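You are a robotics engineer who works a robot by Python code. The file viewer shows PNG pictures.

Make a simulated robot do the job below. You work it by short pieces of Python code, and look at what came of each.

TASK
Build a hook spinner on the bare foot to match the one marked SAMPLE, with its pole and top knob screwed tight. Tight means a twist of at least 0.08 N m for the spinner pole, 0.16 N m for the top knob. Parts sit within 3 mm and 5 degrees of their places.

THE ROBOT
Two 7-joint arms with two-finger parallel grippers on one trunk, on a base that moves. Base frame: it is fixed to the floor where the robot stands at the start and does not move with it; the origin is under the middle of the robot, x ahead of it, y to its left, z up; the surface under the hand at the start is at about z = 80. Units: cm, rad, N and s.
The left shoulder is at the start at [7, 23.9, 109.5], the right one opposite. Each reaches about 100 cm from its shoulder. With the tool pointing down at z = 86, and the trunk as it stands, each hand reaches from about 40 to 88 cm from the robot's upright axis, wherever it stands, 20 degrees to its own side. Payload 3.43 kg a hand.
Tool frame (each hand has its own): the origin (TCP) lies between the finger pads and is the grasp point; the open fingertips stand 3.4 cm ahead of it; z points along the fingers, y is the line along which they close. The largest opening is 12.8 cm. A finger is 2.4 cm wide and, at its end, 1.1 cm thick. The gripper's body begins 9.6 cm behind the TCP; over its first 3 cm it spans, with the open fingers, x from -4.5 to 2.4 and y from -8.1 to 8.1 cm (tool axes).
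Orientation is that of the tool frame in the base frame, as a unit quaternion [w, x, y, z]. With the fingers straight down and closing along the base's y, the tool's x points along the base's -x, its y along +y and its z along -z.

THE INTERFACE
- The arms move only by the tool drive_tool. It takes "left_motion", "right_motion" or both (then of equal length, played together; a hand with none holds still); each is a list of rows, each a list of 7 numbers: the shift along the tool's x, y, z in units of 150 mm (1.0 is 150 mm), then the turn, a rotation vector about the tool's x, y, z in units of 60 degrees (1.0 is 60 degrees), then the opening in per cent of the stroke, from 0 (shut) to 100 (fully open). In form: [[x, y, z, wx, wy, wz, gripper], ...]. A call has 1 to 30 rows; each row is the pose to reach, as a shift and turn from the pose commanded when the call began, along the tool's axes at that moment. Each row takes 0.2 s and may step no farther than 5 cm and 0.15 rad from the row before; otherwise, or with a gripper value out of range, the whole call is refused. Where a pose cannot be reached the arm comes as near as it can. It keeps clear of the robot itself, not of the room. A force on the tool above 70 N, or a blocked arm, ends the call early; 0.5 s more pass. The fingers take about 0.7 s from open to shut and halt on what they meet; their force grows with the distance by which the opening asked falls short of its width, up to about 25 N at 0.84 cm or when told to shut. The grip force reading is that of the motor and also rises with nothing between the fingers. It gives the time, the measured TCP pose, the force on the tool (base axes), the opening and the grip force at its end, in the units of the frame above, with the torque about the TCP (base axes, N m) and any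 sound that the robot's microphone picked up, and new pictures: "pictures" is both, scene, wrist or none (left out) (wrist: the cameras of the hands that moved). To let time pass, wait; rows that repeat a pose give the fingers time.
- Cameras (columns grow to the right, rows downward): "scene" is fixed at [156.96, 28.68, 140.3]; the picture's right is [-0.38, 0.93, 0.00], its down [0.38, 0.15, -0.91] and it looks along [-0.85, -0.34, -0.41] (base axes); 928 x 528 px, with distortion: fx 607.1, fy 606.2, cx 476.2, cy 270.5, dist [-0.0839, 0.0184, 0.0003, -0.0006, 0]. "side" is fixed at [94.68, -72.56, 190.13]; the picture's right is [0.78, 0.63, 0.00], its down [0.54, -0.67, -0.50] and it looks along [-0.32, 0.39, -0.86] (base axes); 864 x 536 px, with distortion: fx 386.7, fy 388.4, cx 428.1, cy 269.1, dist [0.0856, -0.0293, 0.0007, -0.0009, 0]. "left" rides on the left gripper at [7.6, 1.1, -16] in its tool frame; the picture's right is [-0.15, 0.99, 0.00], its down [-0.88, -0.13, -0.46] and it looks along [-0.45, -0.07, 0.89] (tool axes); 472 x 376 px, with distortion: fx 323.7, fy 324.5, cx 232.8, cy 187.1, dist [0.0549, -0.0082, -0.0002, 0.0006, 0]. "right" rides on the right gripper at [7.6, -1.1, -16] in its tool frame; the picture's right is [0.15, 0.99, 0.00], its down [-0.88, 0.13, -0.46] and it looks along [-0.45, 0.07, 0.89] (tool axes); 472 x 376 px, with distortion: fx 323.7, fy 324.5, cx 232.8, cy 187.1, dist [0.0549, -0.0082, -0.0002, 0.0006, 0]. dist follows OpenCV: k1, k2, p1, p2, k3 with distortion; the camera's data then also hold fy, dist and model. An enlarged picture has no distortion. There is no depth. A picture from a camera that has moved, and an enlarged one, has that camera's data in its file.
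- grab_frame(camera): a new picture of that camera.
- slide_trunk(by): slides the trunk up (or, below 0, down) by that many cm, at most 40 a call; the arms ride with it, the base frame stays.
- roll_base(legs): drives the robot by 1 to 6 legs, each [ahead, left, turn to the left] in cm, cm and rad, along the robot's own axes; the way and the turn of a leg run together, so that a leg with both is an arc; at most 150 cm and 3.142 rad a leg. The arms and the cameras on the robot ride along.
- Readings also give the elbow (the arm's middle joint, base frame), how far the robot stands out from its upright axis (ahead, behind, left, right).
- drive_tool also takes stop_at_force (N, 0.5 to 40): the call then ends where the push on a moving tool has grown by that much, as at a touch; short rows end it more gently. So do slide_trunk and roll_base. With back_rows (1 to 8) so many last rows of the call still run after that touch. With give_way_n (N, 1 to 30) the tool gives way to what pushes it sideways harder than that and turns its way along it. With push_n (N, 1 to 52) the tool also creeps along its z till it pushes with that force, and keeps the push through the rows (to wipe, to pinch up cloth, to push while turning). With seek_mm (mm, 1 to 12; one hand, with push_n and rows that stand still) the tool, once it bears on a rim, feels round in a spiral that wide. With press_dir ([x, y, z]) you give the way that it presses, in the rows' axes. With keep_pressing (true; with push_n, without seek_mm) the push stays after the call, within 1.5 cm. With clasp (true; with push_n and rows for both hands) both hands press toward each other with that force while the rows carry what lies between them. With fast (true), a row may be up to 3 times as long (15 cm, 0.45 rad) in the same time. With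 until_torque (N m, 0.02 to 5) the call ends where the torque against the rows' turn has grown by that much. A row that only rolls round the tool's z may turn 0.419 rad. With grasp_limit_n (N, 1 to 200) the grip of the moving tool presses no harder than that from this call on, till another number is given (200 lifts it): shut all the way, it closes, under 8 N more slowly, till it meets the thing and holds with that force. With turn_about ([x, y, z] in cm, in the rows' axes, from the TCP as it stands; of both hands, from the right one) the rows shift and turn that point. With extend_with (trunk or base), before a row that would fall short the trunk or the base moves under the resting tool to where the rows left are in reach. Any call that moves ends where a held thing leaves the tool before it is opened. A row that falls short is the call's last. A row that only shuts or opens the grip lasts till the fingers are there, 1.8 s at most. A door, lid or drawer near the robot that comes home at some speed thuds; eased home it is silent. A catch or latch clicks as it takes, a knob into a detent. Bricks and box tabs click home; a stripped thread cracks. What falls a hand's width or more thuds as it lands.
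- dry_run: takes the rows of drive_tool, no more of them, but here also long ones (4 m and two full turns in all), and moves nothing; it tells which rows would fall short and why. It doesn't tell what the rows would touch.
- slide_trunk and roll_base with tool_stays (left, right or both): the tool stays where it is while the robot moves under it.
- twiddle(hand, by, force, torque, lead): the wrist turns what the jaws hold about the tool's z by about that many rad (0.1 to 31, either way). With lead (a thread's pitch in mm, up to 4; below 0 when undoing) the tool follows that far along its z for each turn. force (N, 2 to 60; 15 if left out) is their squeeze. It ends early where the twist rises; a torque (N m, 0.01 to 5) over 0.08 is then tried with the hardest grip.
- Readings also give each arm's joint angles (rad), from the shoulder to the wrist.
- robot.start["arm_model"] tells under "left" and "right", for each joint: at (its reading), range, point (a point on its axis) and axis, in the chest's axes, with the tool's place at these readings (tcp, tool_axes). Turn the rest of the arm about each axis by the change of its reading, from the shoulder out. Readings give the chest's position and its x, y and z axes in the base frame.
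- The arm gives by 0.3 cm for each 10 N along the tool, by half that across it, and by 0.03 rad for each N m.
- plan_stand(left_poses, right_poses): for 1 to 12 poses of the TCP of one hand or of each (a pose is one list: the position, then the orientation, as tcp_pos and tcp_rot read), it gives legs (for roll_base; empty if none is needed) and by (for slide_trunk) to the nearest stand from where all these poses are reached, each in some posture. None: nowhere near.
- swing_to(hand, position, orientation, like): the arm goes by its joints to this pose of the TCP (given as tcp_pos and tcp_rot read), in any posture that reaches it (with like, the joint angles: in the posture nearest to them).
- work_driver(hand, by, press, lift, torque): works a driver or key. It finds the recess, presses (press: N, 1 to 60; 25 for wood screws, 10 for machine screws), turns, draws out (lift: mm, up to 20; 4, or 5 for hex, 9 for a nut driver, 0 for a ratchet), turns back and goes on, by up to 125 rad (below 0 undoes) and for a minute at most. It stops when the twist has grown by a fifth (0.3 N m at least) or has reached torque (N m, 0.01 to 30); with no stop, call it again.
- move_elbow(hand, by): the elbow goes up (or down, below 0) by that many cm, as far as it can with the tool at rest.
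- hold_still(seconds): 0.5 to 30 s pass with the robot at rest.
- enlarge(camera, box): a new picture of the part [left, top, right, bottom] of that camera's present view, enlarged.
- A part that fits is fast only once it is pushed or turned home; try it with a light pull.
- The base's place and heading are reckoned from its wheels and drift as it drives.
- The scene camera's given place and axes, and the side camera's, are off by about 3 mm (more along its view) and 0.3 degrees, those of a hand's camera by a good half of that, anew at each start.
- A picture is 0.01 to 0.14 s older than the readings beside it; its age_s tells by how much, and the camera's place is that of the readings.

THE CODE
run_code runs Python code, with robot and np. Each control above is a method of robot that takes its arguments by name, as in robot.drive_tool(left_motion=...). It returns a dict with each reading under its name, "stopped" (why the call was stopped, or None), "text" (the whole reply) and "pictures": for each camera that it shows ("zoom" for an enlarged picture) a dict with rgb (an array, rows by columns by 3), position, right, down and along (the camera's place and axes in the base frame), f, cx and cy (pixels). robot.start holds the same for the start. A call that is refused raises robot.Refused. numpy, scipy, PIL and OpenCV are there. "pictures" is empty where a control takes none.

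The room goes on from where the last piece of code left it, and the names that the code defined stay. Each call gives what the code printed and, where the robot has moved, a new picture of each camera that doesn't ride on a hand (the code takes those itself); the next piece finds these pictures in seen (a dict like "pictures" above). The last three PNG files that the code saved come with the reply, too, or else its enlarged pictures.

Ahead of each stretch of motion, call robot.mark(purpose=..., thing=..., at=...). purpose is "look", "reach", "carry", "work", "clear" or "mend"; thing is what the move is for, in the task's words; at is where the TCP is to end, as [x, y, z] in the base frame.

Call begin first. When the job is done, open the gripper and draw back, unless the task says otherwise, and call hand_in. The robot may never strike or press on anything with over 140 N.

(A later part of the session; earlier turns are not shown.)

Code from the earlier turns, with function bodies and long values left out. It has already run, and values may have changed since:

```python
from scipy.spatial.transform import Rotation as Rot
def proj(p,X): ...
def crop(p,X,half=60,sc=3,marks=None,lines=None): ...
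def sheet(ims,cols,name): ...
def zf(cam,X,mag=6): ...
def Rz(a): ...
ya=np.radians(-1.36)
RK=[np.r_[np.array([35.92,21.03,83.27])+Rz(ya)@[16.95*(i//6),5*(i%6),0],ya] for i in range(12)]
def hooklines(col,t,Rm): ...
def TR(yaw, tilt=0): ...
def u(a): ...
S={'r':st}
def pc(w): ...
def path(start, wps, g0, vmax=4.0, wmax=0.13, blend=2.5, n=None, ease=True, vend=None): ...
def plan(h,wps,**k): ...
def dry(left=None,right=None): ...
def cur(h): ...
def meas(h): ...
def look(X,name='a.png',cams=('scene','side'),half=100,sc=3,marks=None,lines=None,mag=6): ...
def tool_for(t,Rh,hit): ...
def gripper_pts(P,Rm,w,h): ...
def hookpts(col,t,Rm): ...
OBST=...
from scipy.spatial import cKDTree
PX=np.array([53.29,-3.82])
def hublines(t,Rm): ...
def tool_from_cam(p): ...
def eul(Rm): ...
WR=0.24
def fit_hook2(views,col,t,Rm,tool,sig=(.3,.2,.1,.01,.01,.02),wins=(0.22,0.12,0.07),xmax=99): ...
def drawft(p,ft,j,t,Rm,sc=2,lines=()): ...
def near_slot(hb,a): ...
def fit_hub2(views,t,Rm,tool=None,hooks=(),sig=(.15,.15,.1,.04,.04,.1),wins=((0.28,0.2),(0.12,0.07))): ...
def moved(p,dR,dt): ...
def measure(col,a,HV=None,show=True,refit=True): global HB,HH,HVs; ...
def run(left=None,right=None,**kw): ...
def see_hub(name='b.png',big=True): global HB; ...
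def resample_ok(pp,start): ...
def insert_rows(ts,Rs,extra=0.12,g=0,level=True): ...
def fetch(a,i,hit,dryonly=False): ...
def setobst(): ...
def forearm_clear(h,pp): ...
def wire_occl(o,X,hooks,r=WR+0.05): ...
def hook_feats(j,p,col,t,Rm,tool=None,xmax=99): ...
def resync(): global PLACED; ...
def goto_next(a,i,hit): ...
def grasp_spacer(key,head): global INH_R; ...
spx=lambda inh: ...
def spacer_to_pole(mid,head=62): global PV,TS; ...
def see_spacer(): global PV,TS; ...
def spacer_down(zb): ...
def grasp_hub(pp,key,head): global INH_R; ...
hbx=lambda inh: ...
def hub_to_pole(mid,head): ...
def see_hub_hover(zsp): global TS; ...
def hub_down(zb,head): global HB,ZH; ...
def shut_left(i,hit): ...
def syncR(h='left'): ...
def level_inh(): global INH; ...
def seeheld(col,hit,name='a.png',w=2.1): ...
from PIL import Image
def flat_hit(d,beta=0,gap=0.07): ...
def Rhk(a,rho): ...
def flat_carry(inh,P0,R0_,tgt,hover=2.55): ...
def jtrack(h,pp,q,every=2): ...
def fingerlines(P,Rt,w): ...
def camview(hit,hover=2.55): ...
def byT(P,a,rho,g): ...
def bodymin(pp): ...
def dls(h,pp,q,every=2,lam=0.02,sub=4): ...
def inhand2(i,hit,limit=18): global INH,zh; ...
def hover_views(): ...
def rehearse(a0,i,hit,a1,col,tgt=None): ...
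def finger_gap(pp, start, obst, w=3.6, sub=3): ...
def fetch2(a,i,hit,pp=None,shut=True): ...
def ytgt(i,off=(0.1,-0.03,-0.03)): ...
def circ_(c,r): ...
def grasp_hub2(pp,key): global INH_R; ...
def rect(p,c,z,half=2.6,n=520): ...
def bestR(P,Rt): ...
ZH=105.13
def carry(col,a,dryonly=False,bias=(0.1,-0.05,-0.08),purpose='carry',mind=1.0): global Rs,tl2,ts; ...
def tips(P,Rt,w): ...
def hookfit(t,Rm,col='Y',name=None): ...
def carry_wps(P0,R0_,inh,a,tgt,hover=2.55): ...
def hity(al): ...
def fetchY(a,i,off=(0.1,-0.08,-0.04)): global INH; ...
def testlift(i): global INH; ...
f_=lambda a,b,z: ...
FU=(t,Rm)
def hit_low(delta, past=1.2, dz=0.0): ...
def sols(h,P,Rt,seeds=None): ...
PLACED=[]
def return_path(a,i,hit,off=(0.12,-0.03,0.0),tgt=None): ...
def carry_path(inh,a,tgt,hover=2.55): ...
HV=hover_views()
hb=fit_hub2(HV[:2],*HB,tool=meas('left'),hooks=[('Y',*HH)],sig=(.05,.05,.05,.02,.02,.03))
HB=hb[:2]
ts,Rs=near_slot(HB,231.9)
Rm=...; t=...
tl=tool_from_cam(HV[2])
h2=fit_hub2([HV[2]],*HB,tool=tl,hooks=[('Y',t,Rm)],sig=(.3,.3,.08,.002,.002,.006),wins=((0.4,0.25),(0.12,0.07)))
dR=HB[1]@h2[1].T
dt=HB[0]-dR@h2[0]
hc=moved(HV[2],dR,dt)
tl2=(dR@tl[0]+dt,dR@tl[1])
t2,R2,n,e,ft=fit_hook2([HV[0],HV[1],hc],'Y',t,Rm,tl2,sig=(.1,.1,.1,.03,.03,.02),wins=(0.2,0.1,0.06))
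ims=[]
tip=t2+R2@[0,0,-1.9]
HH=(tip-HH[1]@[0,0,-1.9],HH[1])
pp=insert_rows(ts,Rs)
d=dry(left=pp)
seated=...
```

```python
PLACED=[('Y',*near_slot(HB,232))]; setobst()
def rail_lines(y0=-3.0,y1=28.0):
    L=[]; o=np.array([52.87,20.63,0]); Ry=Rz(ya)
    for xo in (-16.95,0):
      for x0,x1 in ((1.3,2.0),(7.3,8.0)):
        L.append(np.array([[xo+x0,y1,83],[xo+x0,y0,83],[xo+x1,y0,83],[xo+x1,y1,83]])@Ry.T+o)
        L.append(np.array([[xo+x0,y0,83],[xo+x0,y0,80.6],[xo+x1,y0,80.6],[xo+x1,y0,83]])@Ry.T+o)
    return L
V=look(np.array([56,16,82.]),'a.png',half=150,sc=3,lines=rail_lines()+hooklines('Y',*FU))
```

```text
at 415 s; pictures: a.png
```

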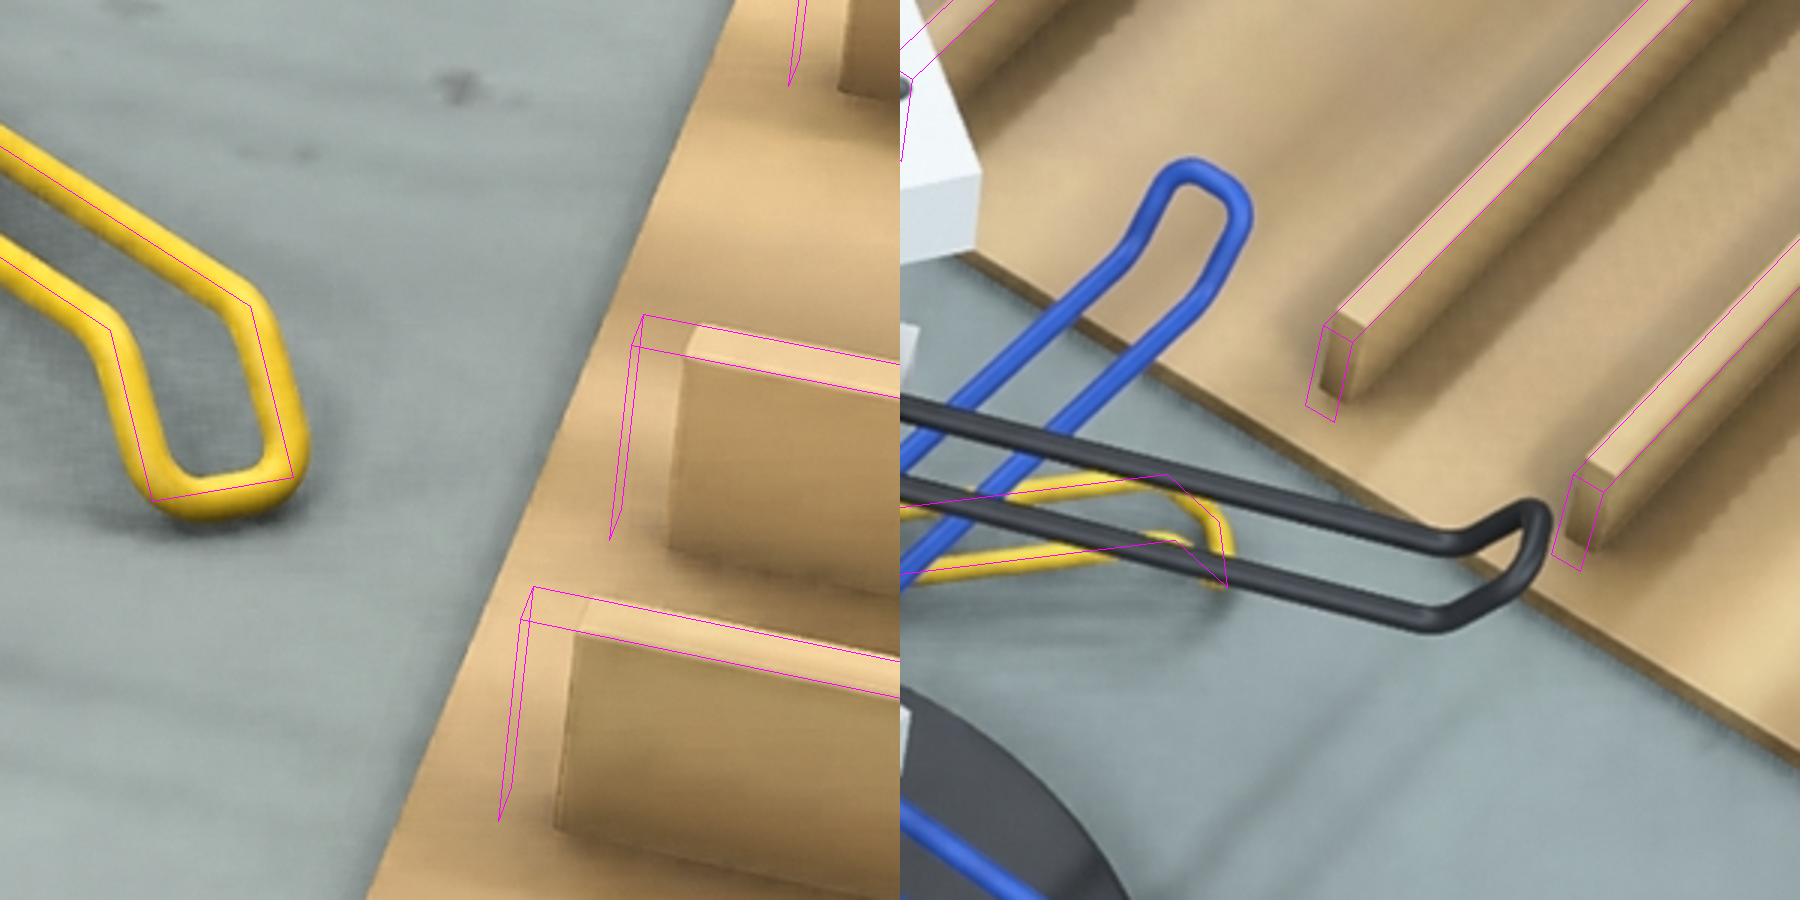

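```python
o_=np.array([52.87,20.63,0]); 
OBST['rack']=np.array([[xo+x,y,z] for xo in (-16.95,0) for x in (1.3,2.0,7.3,8.0) for y in np.arange(-2.4,28,0.6) for z in (83,82,81)]+[[x,y,80.6] for x in np.arange(-19,15.5,1) for y in np.arange(-4,30,2)])@Rz(ya).T+o_
OBST['rack']=np.r_[OBST['rack'],hookpts('Y',RK[3][:3],Rz(ya)),hookpts('Y',RK[10][:3],Rz(ya))]
def RT(az,el,roll): return TR(az-180,-(90+el))@Rz(np.radians(roll))
HU=hit_low(27,past=1.25); Pg,Rg=tool_for(*FU,HU); print(Pg,np.abs(RT(219.6,-37.1,0)-Rg).max(),tips(Pg,Rg,3.2)[:,2].min())
def gp_dense(P,Rm,w):
    pts=[[x,s*(w/2+k),z] for s in (-1,1) for z in np.arange(-9.4,3.5,0.4) for k in ((0,0.55,1.1) if z>0.3 else (0,0.75,1.5)) for x in (-1.2,0,1.2)]
    return np.r_[np.array(pts)@Rm.T+P,gripper_pts(P,Rm,w,'left')]
def gaps(pp,extra=None,keys=('built','hub2','pole','rack','sample')):
    for k in keys:
        T_=cKDTree(OBST[k]); d=[]
        for P,Rm,g in pp:
            X=gp_dense(P,Rm,max(g*.128,2.15))
            if extra is not None: X=np.r_[X,extra@Rm.T+P]
            d.append(round(float(T_.query(X)[0].min()),1))
        if min(d)<5: print(k,d)
P0,R0_=cur('left'); g=pc(3.6); zg=Rg[:,2]
def at(pos_a,rad,head,z_,al): return (np.r_[PX+rad*u(pos_a),z_],TR(head,-al),g)
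WA=[(P0+[0,0,4.4]+np.r_[u(232),0]*0.4,R0_,g),at(185,11,198,P0[2]+5,8),at(122,17,140,P0[2]+4,12),(np.array([60,24,101.]),TR(70,-36),g),(Pg-zg*7.5,Rg,pc(3.3))]
ppA=path((P0,R0_),WA,g,vmax=4.2,wmax=0.147,blend=1.7); ppA2=path(ppA[-1][:2],[(Pg,Rg,pc(3.2))],pc(3.3),vmax=1.8)
print(len(ppA),resample_ok(ppA,(P0,R0_))); gaps(ppA+ppA2)
def up_wps(P0,R0_,inh,tgt,hover=2.55):
    t,Rk=tgt
    Ph,Rh=tool_for(t+Rk@[0,0,hover],Rk,inh); Pp,Rp=tool_for(t+Rk@[0.7,0,0]+[0,0,4.4],Rk,inh)
    return [(P0+[0.3,0.3,2.6],R0_,0),(P0+[4,8,8],RT(228,-32,-6),0),(np.array([62,26,99.]),RT(243,-16,-62),0),(np.array([64,22,106.]),RT(246,4,-124),0),(np.array([64,13,110.5]),RT(238,20,-172),0),(Pp,Rp,0),(Ph,Rh,0)]
tk,Rk=near_slot((np.r_[PX,ZH+0.06],Rz(np.radians(52))@Rot.from_euler('y',-3,degrees=True).as_matrix()),52)
ppB=path((Pg+[0,0,1.3],Rg),up_wps(Pg+[0,0,1.3],Rg,HU,(tk,Rk)),0,vmax=3.2,wmax=0.147,blend=1.6); print(len(ppB),resample_ok(ppB,(Pg+[0,0,1.3],Rg))); gaps(ppB,hookpts('Y',*HU))
Rl=Rz(np.radians(52)); seat=(*tool_for(np.r_[PX,ZH]+Rl@[2.047,0,2.04],Rl,HU),0)
seq=ppA[::-1][::3][::-1]+[ppA2[-1]]+ppB[::-1][::2][::-1]+[seat]; print(len(seq)); d=dry(left=seq)
o=dls('left',ppA+ppA2+ppB+[seat],np.array(S['r']['left_joint angles']),4)
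```

```text
[55.278 13.819 83.129] 0.005147159296712322 80.10794750139779
27 (np.float64(3.5527903845534365), 0.14596406738110945)
built [0.9, 2.0, 2.7, 3.0, 4.2, 6.1, 6.9, 7.7, 8.7, 9.8, 10.6, 10.5, 10.5, 9.2, 8.0, 7.0, 6.7, 7.3, 8.8, 10.8, 12.0, 11.8, 9.4, 7.1, 6.0, 6.0, 6.1, 6.0, 5.9, 5.9, 5.9, 5.9, 5.9, 5.9]
rack [37.5, 39.1, 38.6, 37.4, 36.3, 35.2, 34.0, 32.7, 31.4, 30.4, 29.5, 28.7, 28.0, 26.7, 25.1, 23.2, 21.5, 20.0, 18.7, 17.2, 15.7, 13.9, 11.0, 7.8, 4.9, 3.1, 2.4, 2.0, 1.2, 1.0, 1.0, 0.7, 0.7, 0.7]
31 (np.float64(3.143001907796449), 0.14456343538540717)
built [4.3, 3.3, 3.3, 1.4, 0.9, 1.7, 2.0, 3.0, 4.2, 5.5, 6.8, 8.1, 9.1, 9.7, 10.3, 10.8, 11.4, 11.0, 10.6, 10.3, 9.7, 8.8, 8.1, 7.8, 7.9, 8.5, 9.4, 9.1, 6.4, 4.7, 4.1]
hub2 [19.6, 20.4, 19.1, 18.3, 17.9, 17.5, 17.0, 16.8, 16.6, 16.7, 17.1, 17.7, 17.9, 17.5, 17.0, 16.6, 16.2, 15.9, 15.7, 15.4, 14.6, 13.2, 11.8, 10.4, 9.1, 8.0, 6.7, 4.4, 2.6, 1.7, 1.1]
pole [11.8, 12.1, 13.3, 14.9, 16.5, 17.0, 17.2, 17.6, 18.1, 18.8, 19.4, 19.9, 20.4, 20.2, 19.9, 19.6, 19.3, 19.0, 18.7, 18.3, 17.6, 16.3, 14.8, 13.4, 12.1, 10.8, 9.3, 6.9, 4.0, 2.5, 2.1]
rack [2.2, 3.1, 3.3, 4.9, 6.3, 7.1, 7.9, 8.6, 9.4, 10.2, 11.0, 11.9, 11.7, 11.7, 11.9, 12.3, 12.7, 13.3, 13.8, 14.1, 14.3, 15.1, 16.0, 16.3, 16.0, 15.0, 14.3, 13.9, 13.4, 12.3, 11.6]
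27
every row is in reach
[[  2.36   0.06  -1.96   1.96  -1.     1.23   2.49   0.   151.26  46.35 -12.37 113.84]
 [  2.34   0.33  -1.85   2.23  -1.09   1.24   2.04   0.   149.78  42.59  -4.98 115.11]
 [  2.27   0.65  -1.81   2.38  -1.22   1.29   1.39   0.   143.95  43.42   3.81 114.6 ]
 [  2.14   0.99  -1.78   2.36  -1.26   1.32   0.53   0.   135.1   45.95  12.02 112.77]
 [  1.88   1.15  -1.77   2.05  -1.15   1.23  -0.53   0.   127.06  53.1   18.12 106.78]
 [  1.63   1.03  -1.72   1.53  -0.89   1.42  -1.52   0.   122.46  59.82  23.49 100.38]
 [  1.37   0.7   -1.72   1.09  -0.79   1.69  -2.1    0.   113.92  59.89  18.1   88.61]
 [  1.32   0.69  -1.73   1.14  -0.79   1.65  -2.11   0.   112.27  58.03  16.11  85.84]
 [  1.28   0.71  -1.74   1.25  -0.81   1.55  -2.07   0.   110.95  55.28  13.82  83.13]
 [  1.37   0.78  -1.71   1.16  -0.7    1.7   -1.98   0.   114.38  58.09  19.35  90.7 ]
 [  1.4    0.77  -1.76   0.94  -0.51   1.86  -1.62   0.   115.14  60.3   23.39  94.91]
 [  1.42   0.8   -1.83   0.86  -0.3    1.89  -1.09   0.   115.92  61.68  25.51  98.24]
 [  1.44   0.75  -1.9    0.78  -0.09   1.98  -0.52   0.   116.12  62.78  24.43 101.74]
 [  1.46   0.74  -1.98   0.81   0.15   1.97   0.07   0.   116.6   63.8   22.39 105.3 ]
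 [  1.49   0.66  -2.06   0.86   0.34   1.99   0.62   0.   117.15  64.    17.44 108.28]
 [  1.52   0.58  -2.12   1.     0.53   1.96   1.07   0.   117.79  62.98  10.48 110.83]
 [  1.42   0.5   -2.13   1.01   0.55   1.98   1.08   0.   113.89  61.     6.05 106.19]]
at 415 s; pictures: scene, side
```

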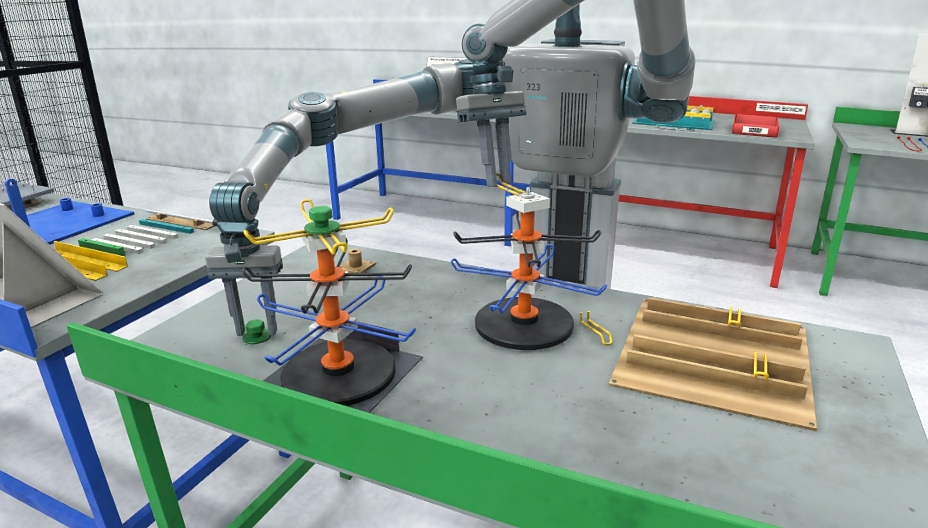

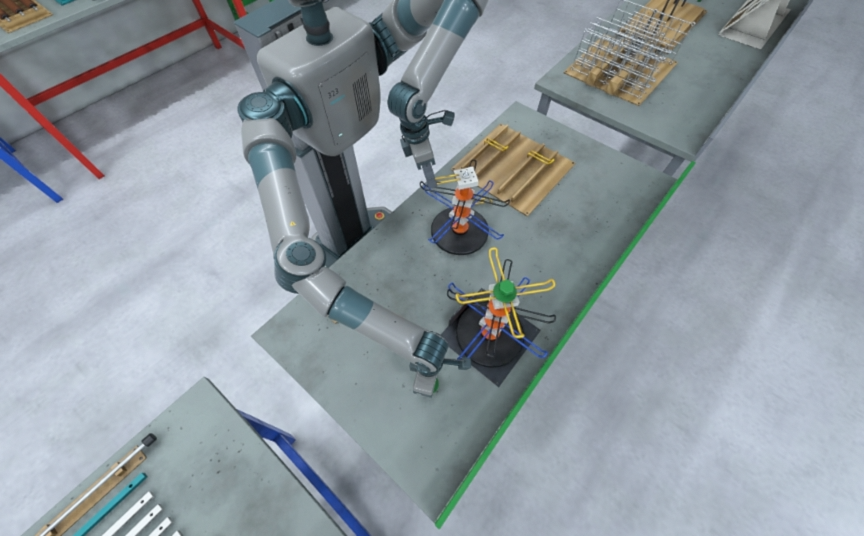

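```python
assert min(p[2] for p in ppA)>=pc(3.25) and min(p[2] for p in ppA[:8])>=pc(3.59)
print(finger_gap(ppA[:8],cur('left'),OBST['built']))
Pg2=Pg+[0.1,-0.1,0.02]
ppA=path((P0,R0_),WA[:-1]+[(Pg2-zg*7.5,Rg,pc(3.3))],g,vmax=4.2,wmax=0.147,blend=1.7); d=dry(left=ppA)
if 'every row' in d['text']:
    robot.mark(purpose='clear',thing='yellow hook',at=P0.tolist())
    r=run(left=[(P0,R0_,g)])
    robot.mark(purpose='mend',thing='yellow hook',at=Pg2.tolist())
    r=run(left=ppA); print(r['left_joint angles'])
    see_hub()
    Xb=FU[0]+FU[1]@[6,0,0]; zh=zf('left',Xb,1.5); tl=tool_from_cam(zh)
    t,Rm,n,e,ft=fit_hook2([zh],'Y',*FU,tl,sig=(.3,.3,.05,.003,.003,.01),wins=(0.35,0.15,0.07)); print('hook seen from the hand, off by',t-FU[0],n,e,'cam tool - cmd',tl[0]-cur('left')[0])
    drawft(zh,ft,0,t,Rm,2).save('c.png')
```

```text
[0.6, 0.7, 1.9, 2.6, 2.9, 4.4, 6.0, 6.8]
every row is in reach
left meas-cmd [-0.07  0.07 -0.  ] [ 0.29 -0.25 -0.03] F [0.6, -0.3, -0.1] T [0.01, -0.01, 0.0] w 3.65 t 415.7
left meas-cmd [-0.01  0.19 -0.12] [-0.02 -0.08 -0.04] F [-0.1, 0.4, 0.1] T [0.0, 0.03, -0.02] w 3.33 t 422.4
[1.353, 0.675, -1.731, 1.059, -0.78, 1.712, -2.145]
hub [ 53.298  -3.773 105.2  ] [52.17 -3.31 -0.09] tilt 3.31 (345, 0.007)
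hook seen from the hand, off by [ 0.286 -0.091  0.012] [227] 0.024 cam tool - cmd [ 0.067 -0.05   0.031]
at 422 s; pictures: scene, side, b.png, c.png
```

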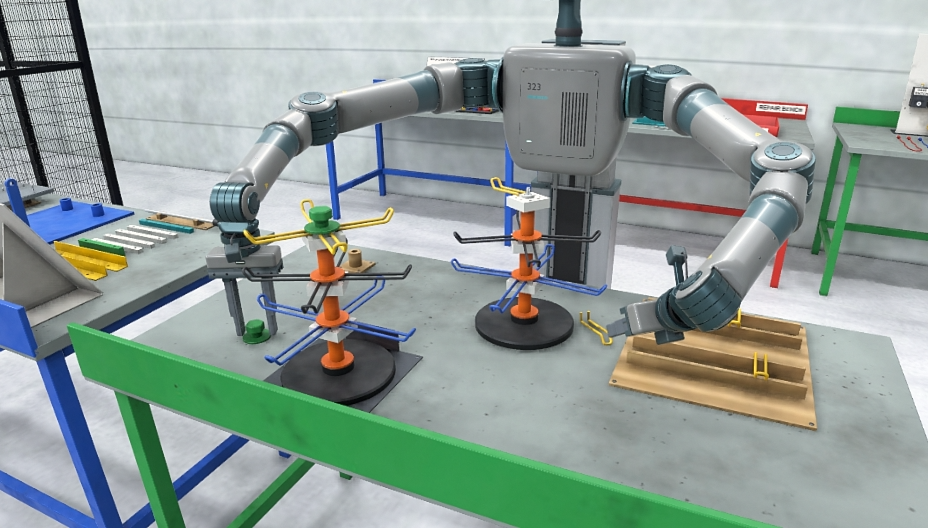

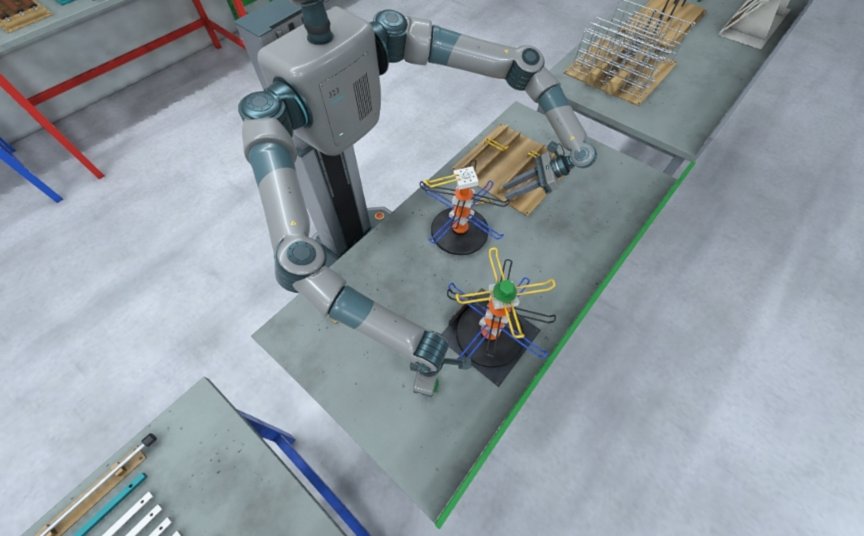

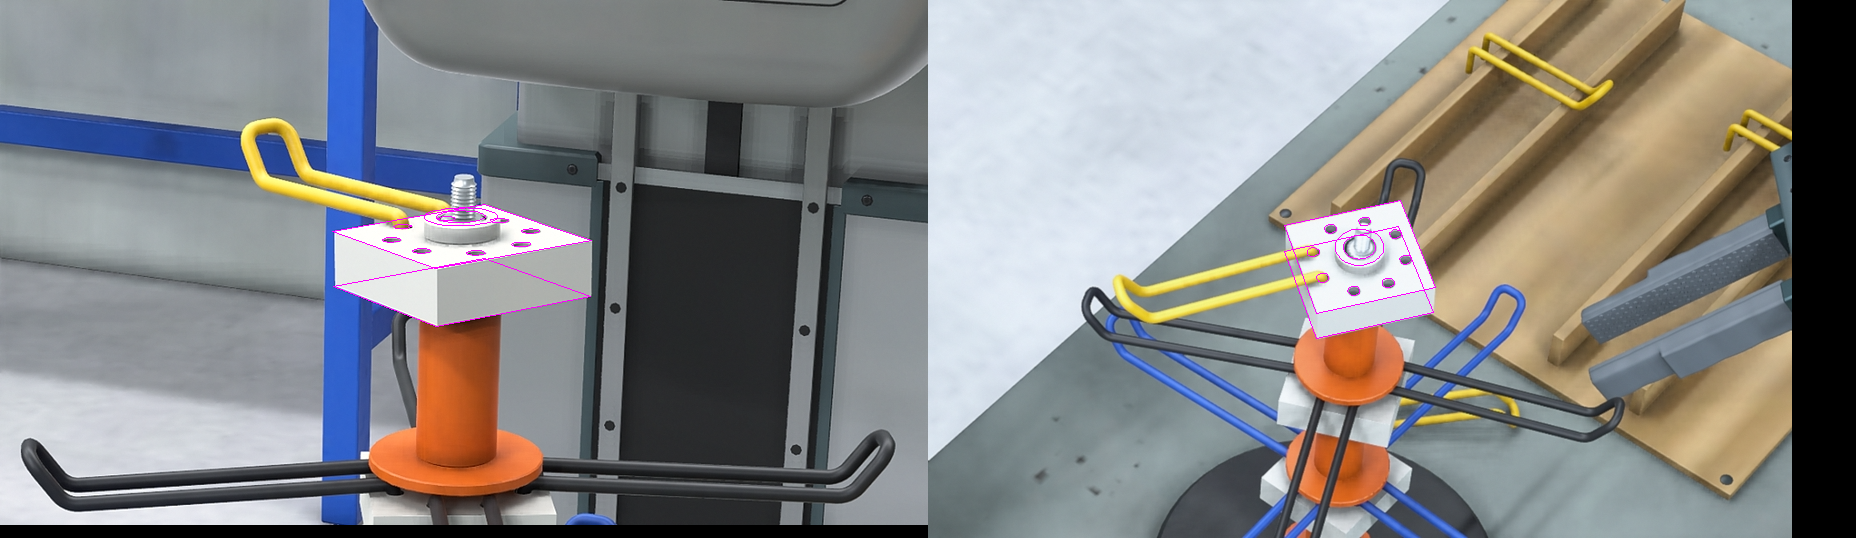

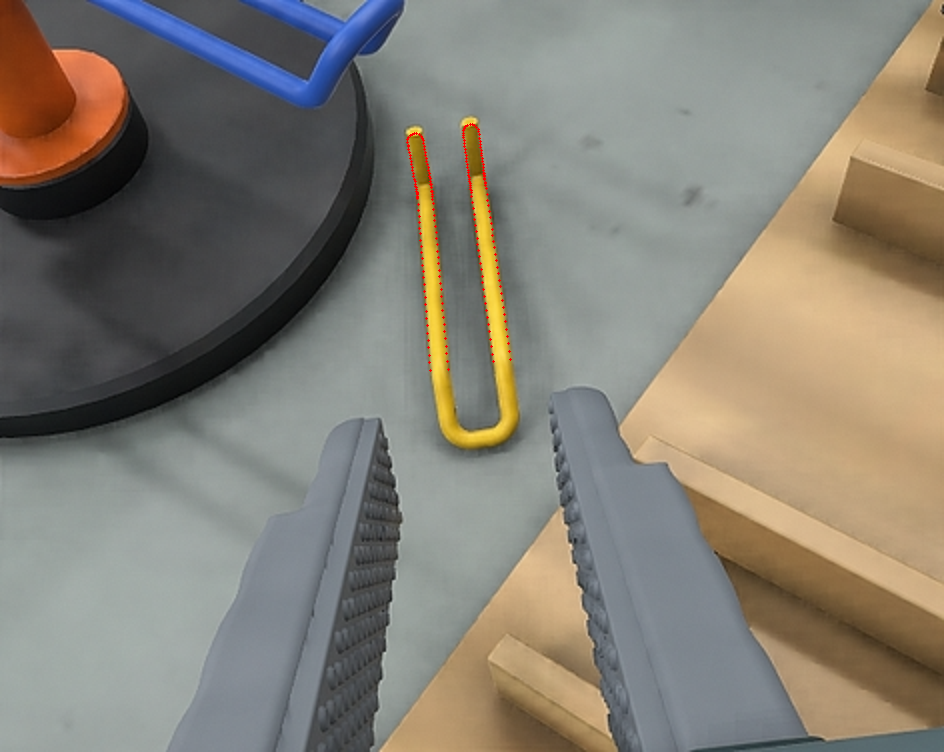

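```python
pp=plan('left',[(Pg2,Rg,pc(3.2))],vmax=1.8); 
robot.mark(purpose='mend',thing='yellow hook',at=Pg2.tolist())
r=run(left=pp+[(Pg2,Rg,0)],grasp_limit_n=200); print(r['left_grip_force'])
def inhU(hit):
    zh=zf('left',cur('left')[0]+cur('left')[1]@(hit[0]+hit[1]@[4,0,0]),1.6); tl=tool_from_cam(zh); t,Rm=tl[0]+tl[1]@hit[0],tl[1]@hit[1]
    t,Rm,n,e,ft=fit_hook2([zh],'Y',t,Rm,tl,sig=(.3,.2,.2,.01,.03,.02),wins=(0.3,0.15,0.07))
    print('in hand',tl[1].T@(t-tl[0]),'nominal',hit[0],eul(hit[1].T@tl[1].T@Rm),n,e); return drawft(zh,ft,0,t,Rm,2).resize((708,564))
if not r['stopped']:
    i0=inhU(HU); P0,R0_=cur('left')
    r=run(left=[(P0+[0,0,h],R0_,0) for h in (0.15,0.35,0.6,0.85,1.05,1.2,1.3)])
    i1=inhU(HU); sheet([i0,i1],2,'b.png')
    h1=hookfit(FU[0]+[0,0,1.3],FU[1],name='a.png'); Pm,Rm_=meas('left'); print(h1[0],h1[2:],'in hand by fixed',Rm_.T@(h1[0]-Pm),eul(HU[1].T@Rm_.T@h1[1]))
```

```text
left meas-cmd [ 0.02  0.05 -0.16] [ 0.03 -0.06  0.05] F [0.1, 1.0, 0.7] T [0.01, 0.01, -0.03] w 2.12 t 424.7
25.4
in hand [ 4.024  0.014 10.007] nominal [3.886 0.    9.777] [ 0.38 -1.67 -0.01] [214] 0.012
left meas-cmd [ 0.    0.02 -0.05] [ 0.08 -0.05 -0.09] F [-0.4, -0.1, -0.7] T [0.03, -0.06, -0.05] w 2.13 t 426.5
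in hand [ 4.005  0.011 10.049] nominal [3.886 0.    9.777] [ 0.26 -0.62 -0.11] [214] 0.01
[47.46   7.285 81.696] ([163, 66], 0.011) in hand by fixed [4.016 0.057 9.776] [-0.52 -0.74 -0.01]
at 427 s; pictures: scene, side, b.png, a.png
```

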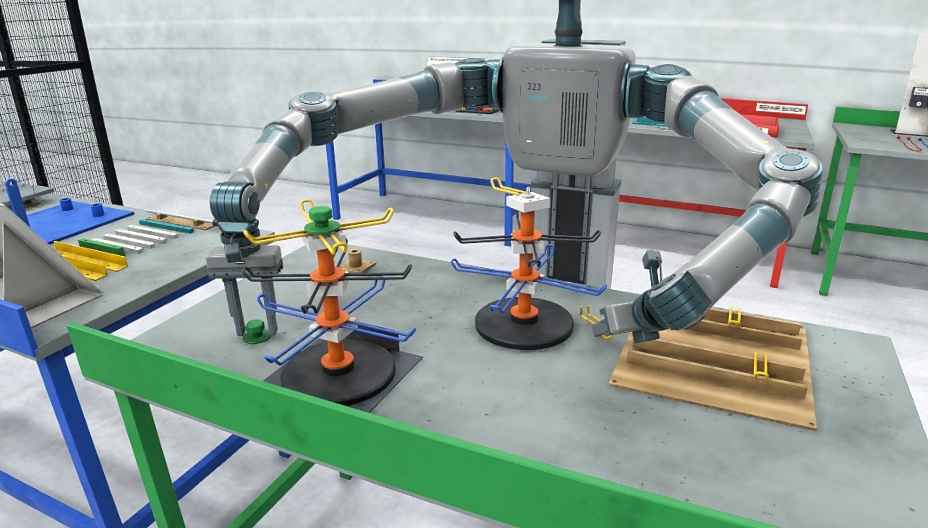

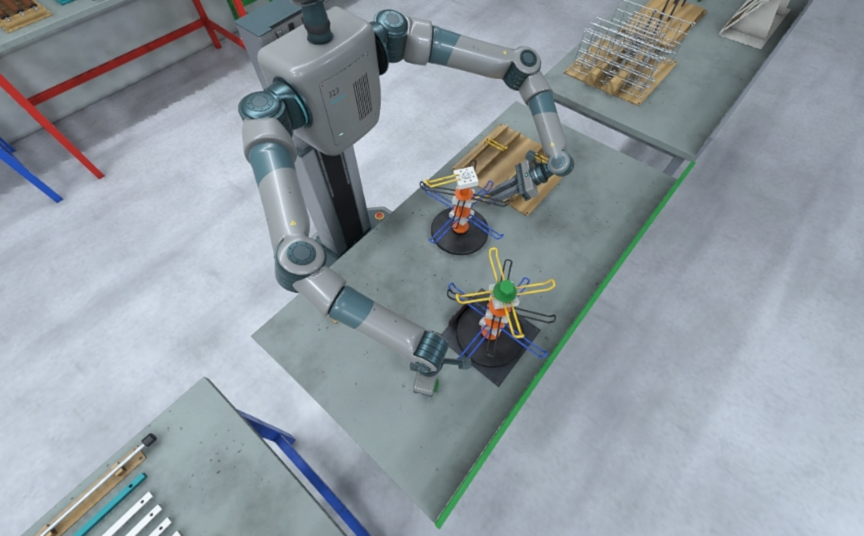

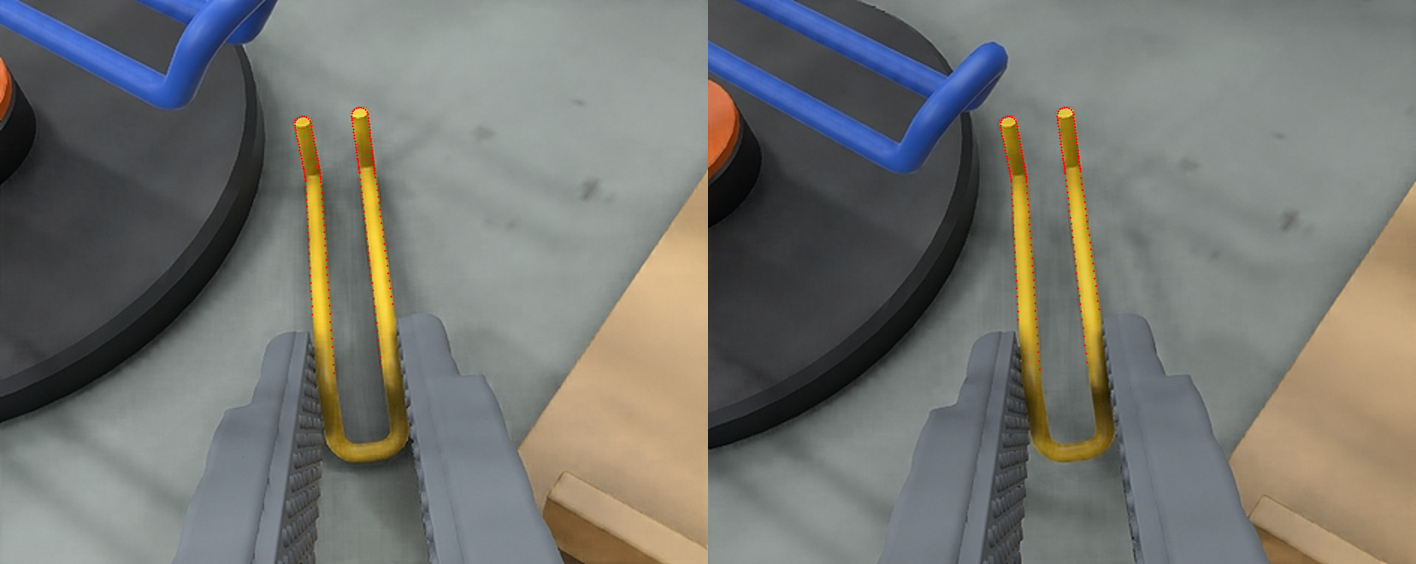

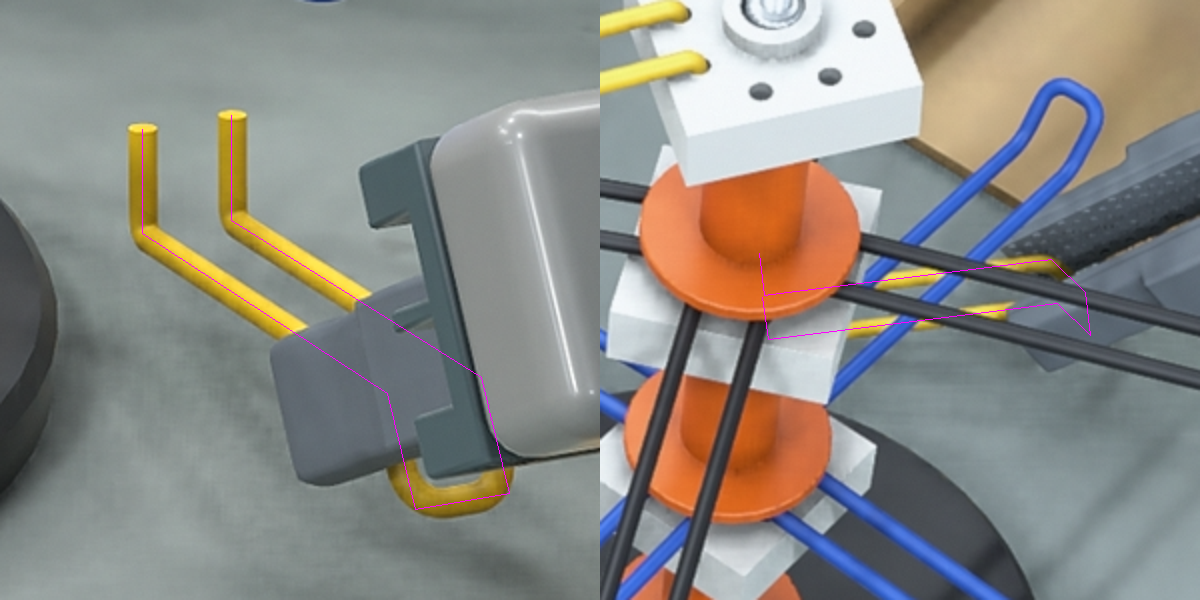

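```python
INH=(np.array([4.0,0.02,9.85]),HU[1]@Rot.from_euler('y',-0.6,degrees=True).as_matrix()); resync()
def up_wps(P0,R0_,inh,tgt,hover=2.7):
    t,Rk=tgt
    Ph,Rh=tool_for(t+Rk@[0,0,hover],Rk,inh); Pp,Rp=tool_for(t+Rk@[0.7,0,0]+[0,0,4.3],Rk,inh)
    return [(P0+[0.0,0.5,2.9],R0_,0),(P0+[0.8,8.5,4.8],RT(226,-36,0),0),(np.array([58.,28,98.]),RT(247,-18,-58),0),(np.array([60.5,24,106.5]),RT(252,3,-122),0),(np.array([62.5,13.5,110.3]),RT(241,19,-172),0),(Pp,Rp,0),(Ph,Rh,0)]
t,Rk=near_slot(HB,52.2); P0,R0_=cur('left')
W=up_wps(P0,R0_,INH,(t+[0.1,-0.08,0.05],Rk))
pp1=plan('left',W[:2],vmax=2.0,wmax=0.1,blend=0.8)
pp2=path(pp1[-1][:2],W[2:],0,vmax=3.2,wmax=0.14,blend=1.6)
print(len(pp1),len(pp2),resample_ok(pp2,pp1[-1][:2])); gaps(pp1+pp2,hookpts('Y',*INH))
d=dry(left=pp1[1::2]+pp2[::-1][::2][::-1])
o=dls('left',pp1+pp2,np.array(S['r']['left_joint angles']),4)
```

```text
8 30 (np.float64(2.9561340325302967), 0.13528466872272887)
built [4.4, 3.5, 3.0, 3.8, 4.8, 4.7, 4.9, 5.0, 4.7, 3.9, 2.9, 2.7, 3.1, 3.6, 4.3, 5.2, 6.3, 7.4, 8.1, 8.5, 9.1, 9.8, 10.5, 11.2, 12.0, 12.6, 12.3, 11.3, 10.2, 9.5, 9.0, 8.9, 9.2, 9.6, 8.9, 6.4, 4.8, 4.2]
hub2 [19.5, 19.5, 20.4, 20.5, 20.8, 21.2, 21.6, 21.8, 21.4, 20.7, 19.8, 19.1, 18.6, 18.2, 18.0, 18.0, 18.3, 18.7, 18.5, 17.9, 17.3, 16.9, 16.4, 16.1, 15.8, 15.6, 15.0, 13.8, 12.3, 11.0, 9.6, 8.4, 7.3, 6.2, 4.1, 2.5, 1.9, 1.3]
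pole [11.7, 11.9, 12.6, 13.9, 15.3, 16.7, 17.8, 18.3, 18.2, 18.2, 18.2, 18.3, 18.5, 18.9, 19.4, 20.1, 20.7, 21.2, 21.2, 20.8, 20.5, 20.2, 19.9, 19.6, 19.3, 19.0, 18.5, 17.2, 15.8, 14.4, 13.0, 11.7, 10.4, 8.9, 6.7, 4.1, 2.6, 2.1]
rack [2.1, 2.8, 3.2, 2.5, 2.5, 2.9, 3.2, 3.3, 3.6, 4.3, 5.3, 6.1, 7.0, 7.9, 8.8, 9.7, 9.3, 9.2, 9.4, 9.8, 10.4, 11.1, 11.9, 12.4, 12.5, 12.8, 13.4, 14.0, 14.8, 14.9, 14.9, 14.7, 14.4, 13.9, 13.7, 13.4, 12.4, 11.8]
every row is in reach
[[  1.32   0.73  -1.72   1.29  -0.8    1.57  -2.03   0.   112.51  55.38  14.06  86.29]
 [  1.34   0.83  -1.71   1.25  -0.76   1.64  -2.05   0.   114.03  55.99  20.39  88.81]
 [  1.35   0.86  -1.72   1.19  -0.7    1.7   -1.96   0.   114.44  56.38  22.85  90.21]
 [  1.38   0.89  -1.77   1.09  -0.49   1.77  -1.53   0.   115.27  57.16  25.35  93.98]
 [  1.43   0.97  -1.83   1.09  -0.31   1.73  -1.04   0.   116.92  57.96  27.73  97.76]
 [  1.47   0.93  -1.91   1.04  -0.1    1.81  -0.53   0.   117.49  59.07  26.29 101.63]
 [  1.51   0.93  -1.99   1.08   0.12   1.78  -0.01   0.   118.47  60.21  24.46 105.52]
 [  1.54   0.82  -2.07   1.08   0.28   1.83   0.48   0.   119.02  61.34  19.6  108.09]
 [  1.54   0.68  -2.14   1.07   0.48   1.89   0.95   0.   118.65  62.36  13.51 110.21]
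 [  1.5    0.53  -2.14   1.09   0.55   1.92   1.09   0.   117.19  60.98   5.95 109.69]]
at 427 s; pictures: scene, side
```

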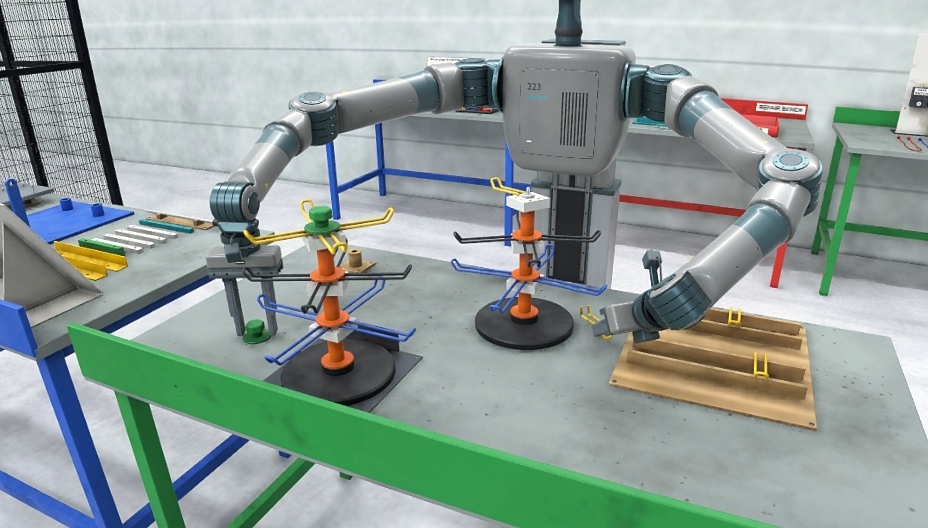

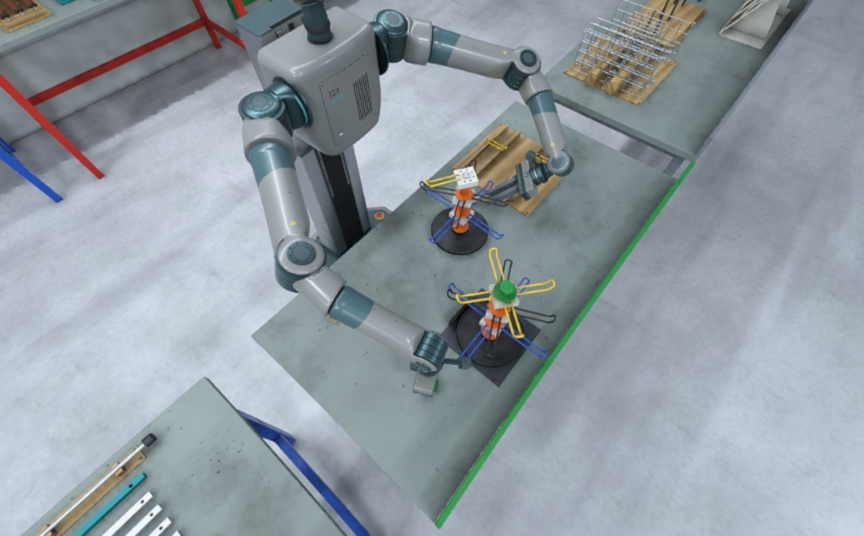

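```python
robot.mark(purpose='mend',thing='yellow hook',at=pp2[-1][0].tolist())
r=run(left=pp1)
def measure2(a,pitch0=0,hand=True):
    global HB,HH,ts,Rs,tl2,INH,HVs
    Pm,Rm_=meas('left'); t,Rm=Pm+Rm_@INH[0],Rm_@INH[1]; ts,Rs=near_slot(HB,a)
    HV=[zf('scene',t),zf('side',t),zf('left',t+Rm@[1.5,0,-1],2.2)]; HVs=HV
    best_=None
    for p0 in (0,-3,3,-6):                     # the hook may have tipped about the grip
        G=t+Rm@[8.5,0,0]; R1=Rm@Rot.from_euler('y',p0,degrees=True).as_matrix(); t1=G-R1@[8.5,0,0]
        for k in range(2): t1,R1,n,e,ft=fit_hook2(HV[:2],'Y',t1,R1,(Pm,Rm_),sig=(.15,.15,.2,.02,.05,.015),wins=(0.25,0.15,0.07))
        if best_ is None or sum(n)/(e+0.02)>best_[0]: best_=(sum(n)/(e+0.02),t1,R1,n,e,ft)
    _,t,Rm,n,e,ft=best_; HH=(t,Rm); tl2=(Pm,Rm_); INH=(Rm_.T@(t-Pm),Rm_.T@Rm)
    print('fixed: tip in slot',(Rs.T@(t+Rm@[0,0,-1.9]-ts)+[0,0,WR]).round(3),eul(Rs.T@Rm),n,e,'inh',INH[0])
    ims=[]
    for j,p in enumerate(HV[:2]):
        im=drawft(p,ft,j,t,Rm,2,lines=hublines(*HB)[:8]); uu,vv=proj(p,ts+Rs@[1.0,0,0.8])[0]*2; hw=300
        ims.append(im.crop((int(uu-hw),int(vv-hw),int(uu+hw),int(vv+hw))))
    ims.append(Image.fromarray(HV[2]['rgb']).resize((753,600)).crop((76,0,676,600))); sheet(ims,3,'a.png')
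if not r['stopped']:
    i1=inhU(HU)
    r=run(left=pp2); print(r['left_joint angles'],r['left_elbow'])
    if not r['stopped']: measure2(52.2)
```

```text
left meas-cmd [0.08 0.15 0.07] [ 0.22 -0.17 -0.07] F [0.0, 0.0, -0.5] T [0.01, -0.02, 0.0] w 2.13 t 428.6
in hand [ 3.998  0.008 10.072] nominal [3.886 0.    9.777] [ 0.24 -0.23 -0.07] [214] 0.009
left meas-cmd [ 0.  -0.   0.1] [-0.21 -0.17  0.01] F [-0.2, 0.3, -0.4] T [0.0, 0.0, 0.02] w 2.13 t 435.0
[1.452, 0.571, -2.004, 1.115, 0.461, 1.873, 1.148] [46.35, 35.24, 116.01]
fixed: tip in slot [-0.045 -0.007  1.209] [ 0.85  0.17 -0.34] [120, 198] 0.028 inh [ 4.011 -0.114  9.898]
at 435 s; pictures: scene, side, a.png
```

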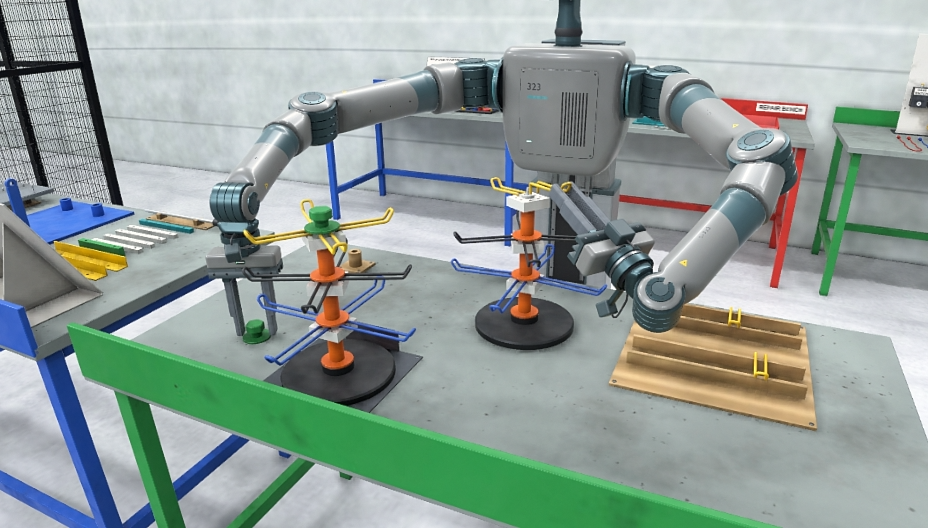

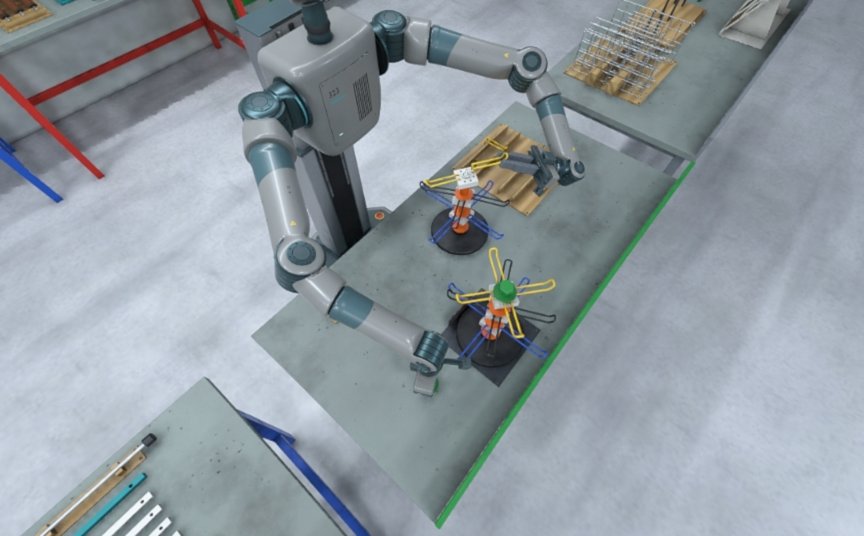

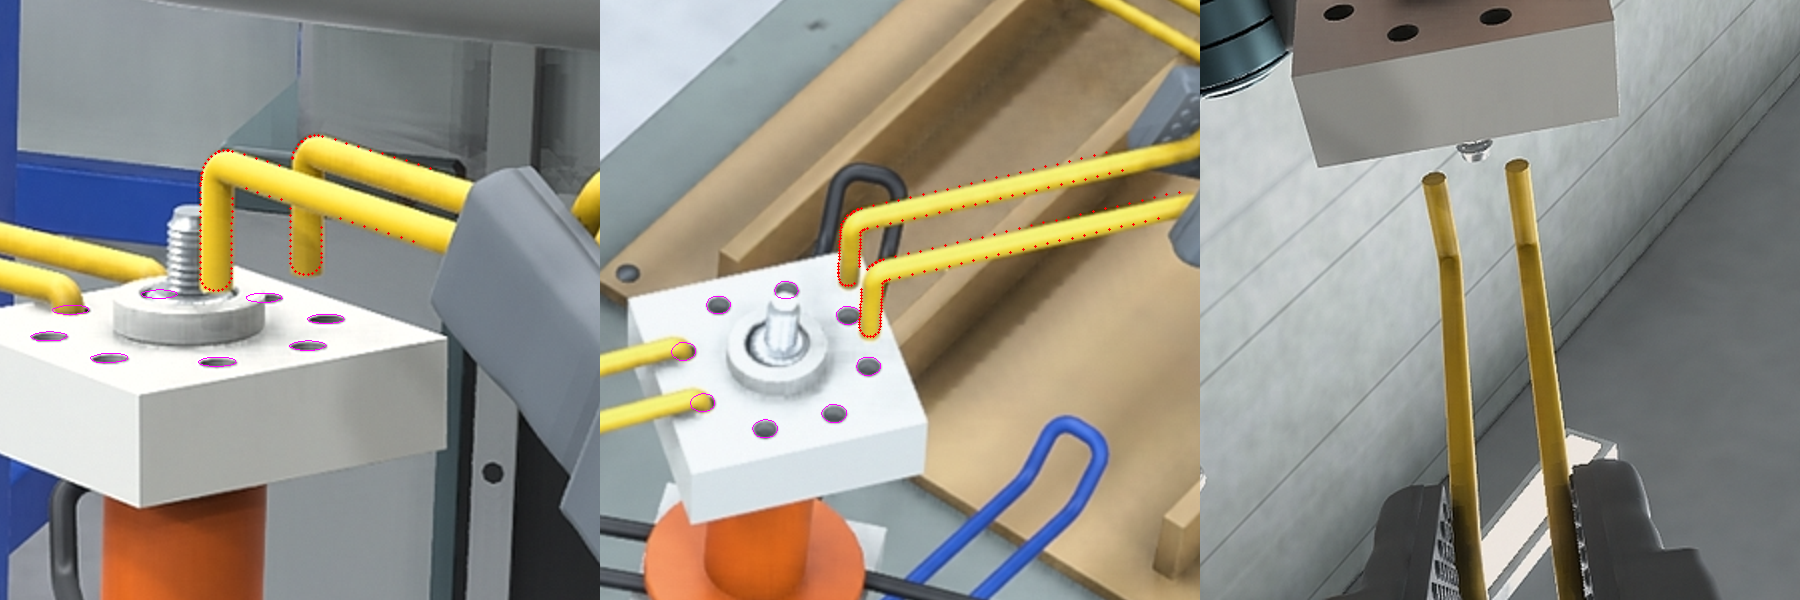

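```python
tip=HH[0]+HH[1]@[0,0,-1.9]; R1=Rs@Rot.from_euler('ZYX',[0.3,0.1,-0.2],degrees=True).as_matrix(); HH=(tip-R1@[0,0,-1.9],R1)
pp=insert_rows(ts,Rs); gaps(pp[-1:],keys=('rack','built')); d=dry(left=pp)
if 'every row' in d['text']:
    robot.mark(purpose='carry',thing='yellow hook',at=pp[-1][0].tolist())
    r=run(left=pp,stop_at_force=3.5); print(r['left_joint angles'])
    seated(52.2)
```

```text
built [4.8]
every row is in reach
left meas-cmd [-0.04 -0.07  0.04] [-0.39 -0.04 -0.1 ] F [0.8, 1.1, 2.9] T [-0.2, 0.15, 0.01] w 2.13 t 437.3
[1.344, 0.531, -1.943, 1.019, 0.45, 1.937, 1.157]
hub [ 53.268  -3.835 105.158] [51.94  0.95 -0.  ] (284, 0.009) hook origin in slot [-0.01  0.04  0.02] [-1.04 -1.08  0.  ] [80, 110] 0.02
at 437 s; pictures: scene, side, a.png
```

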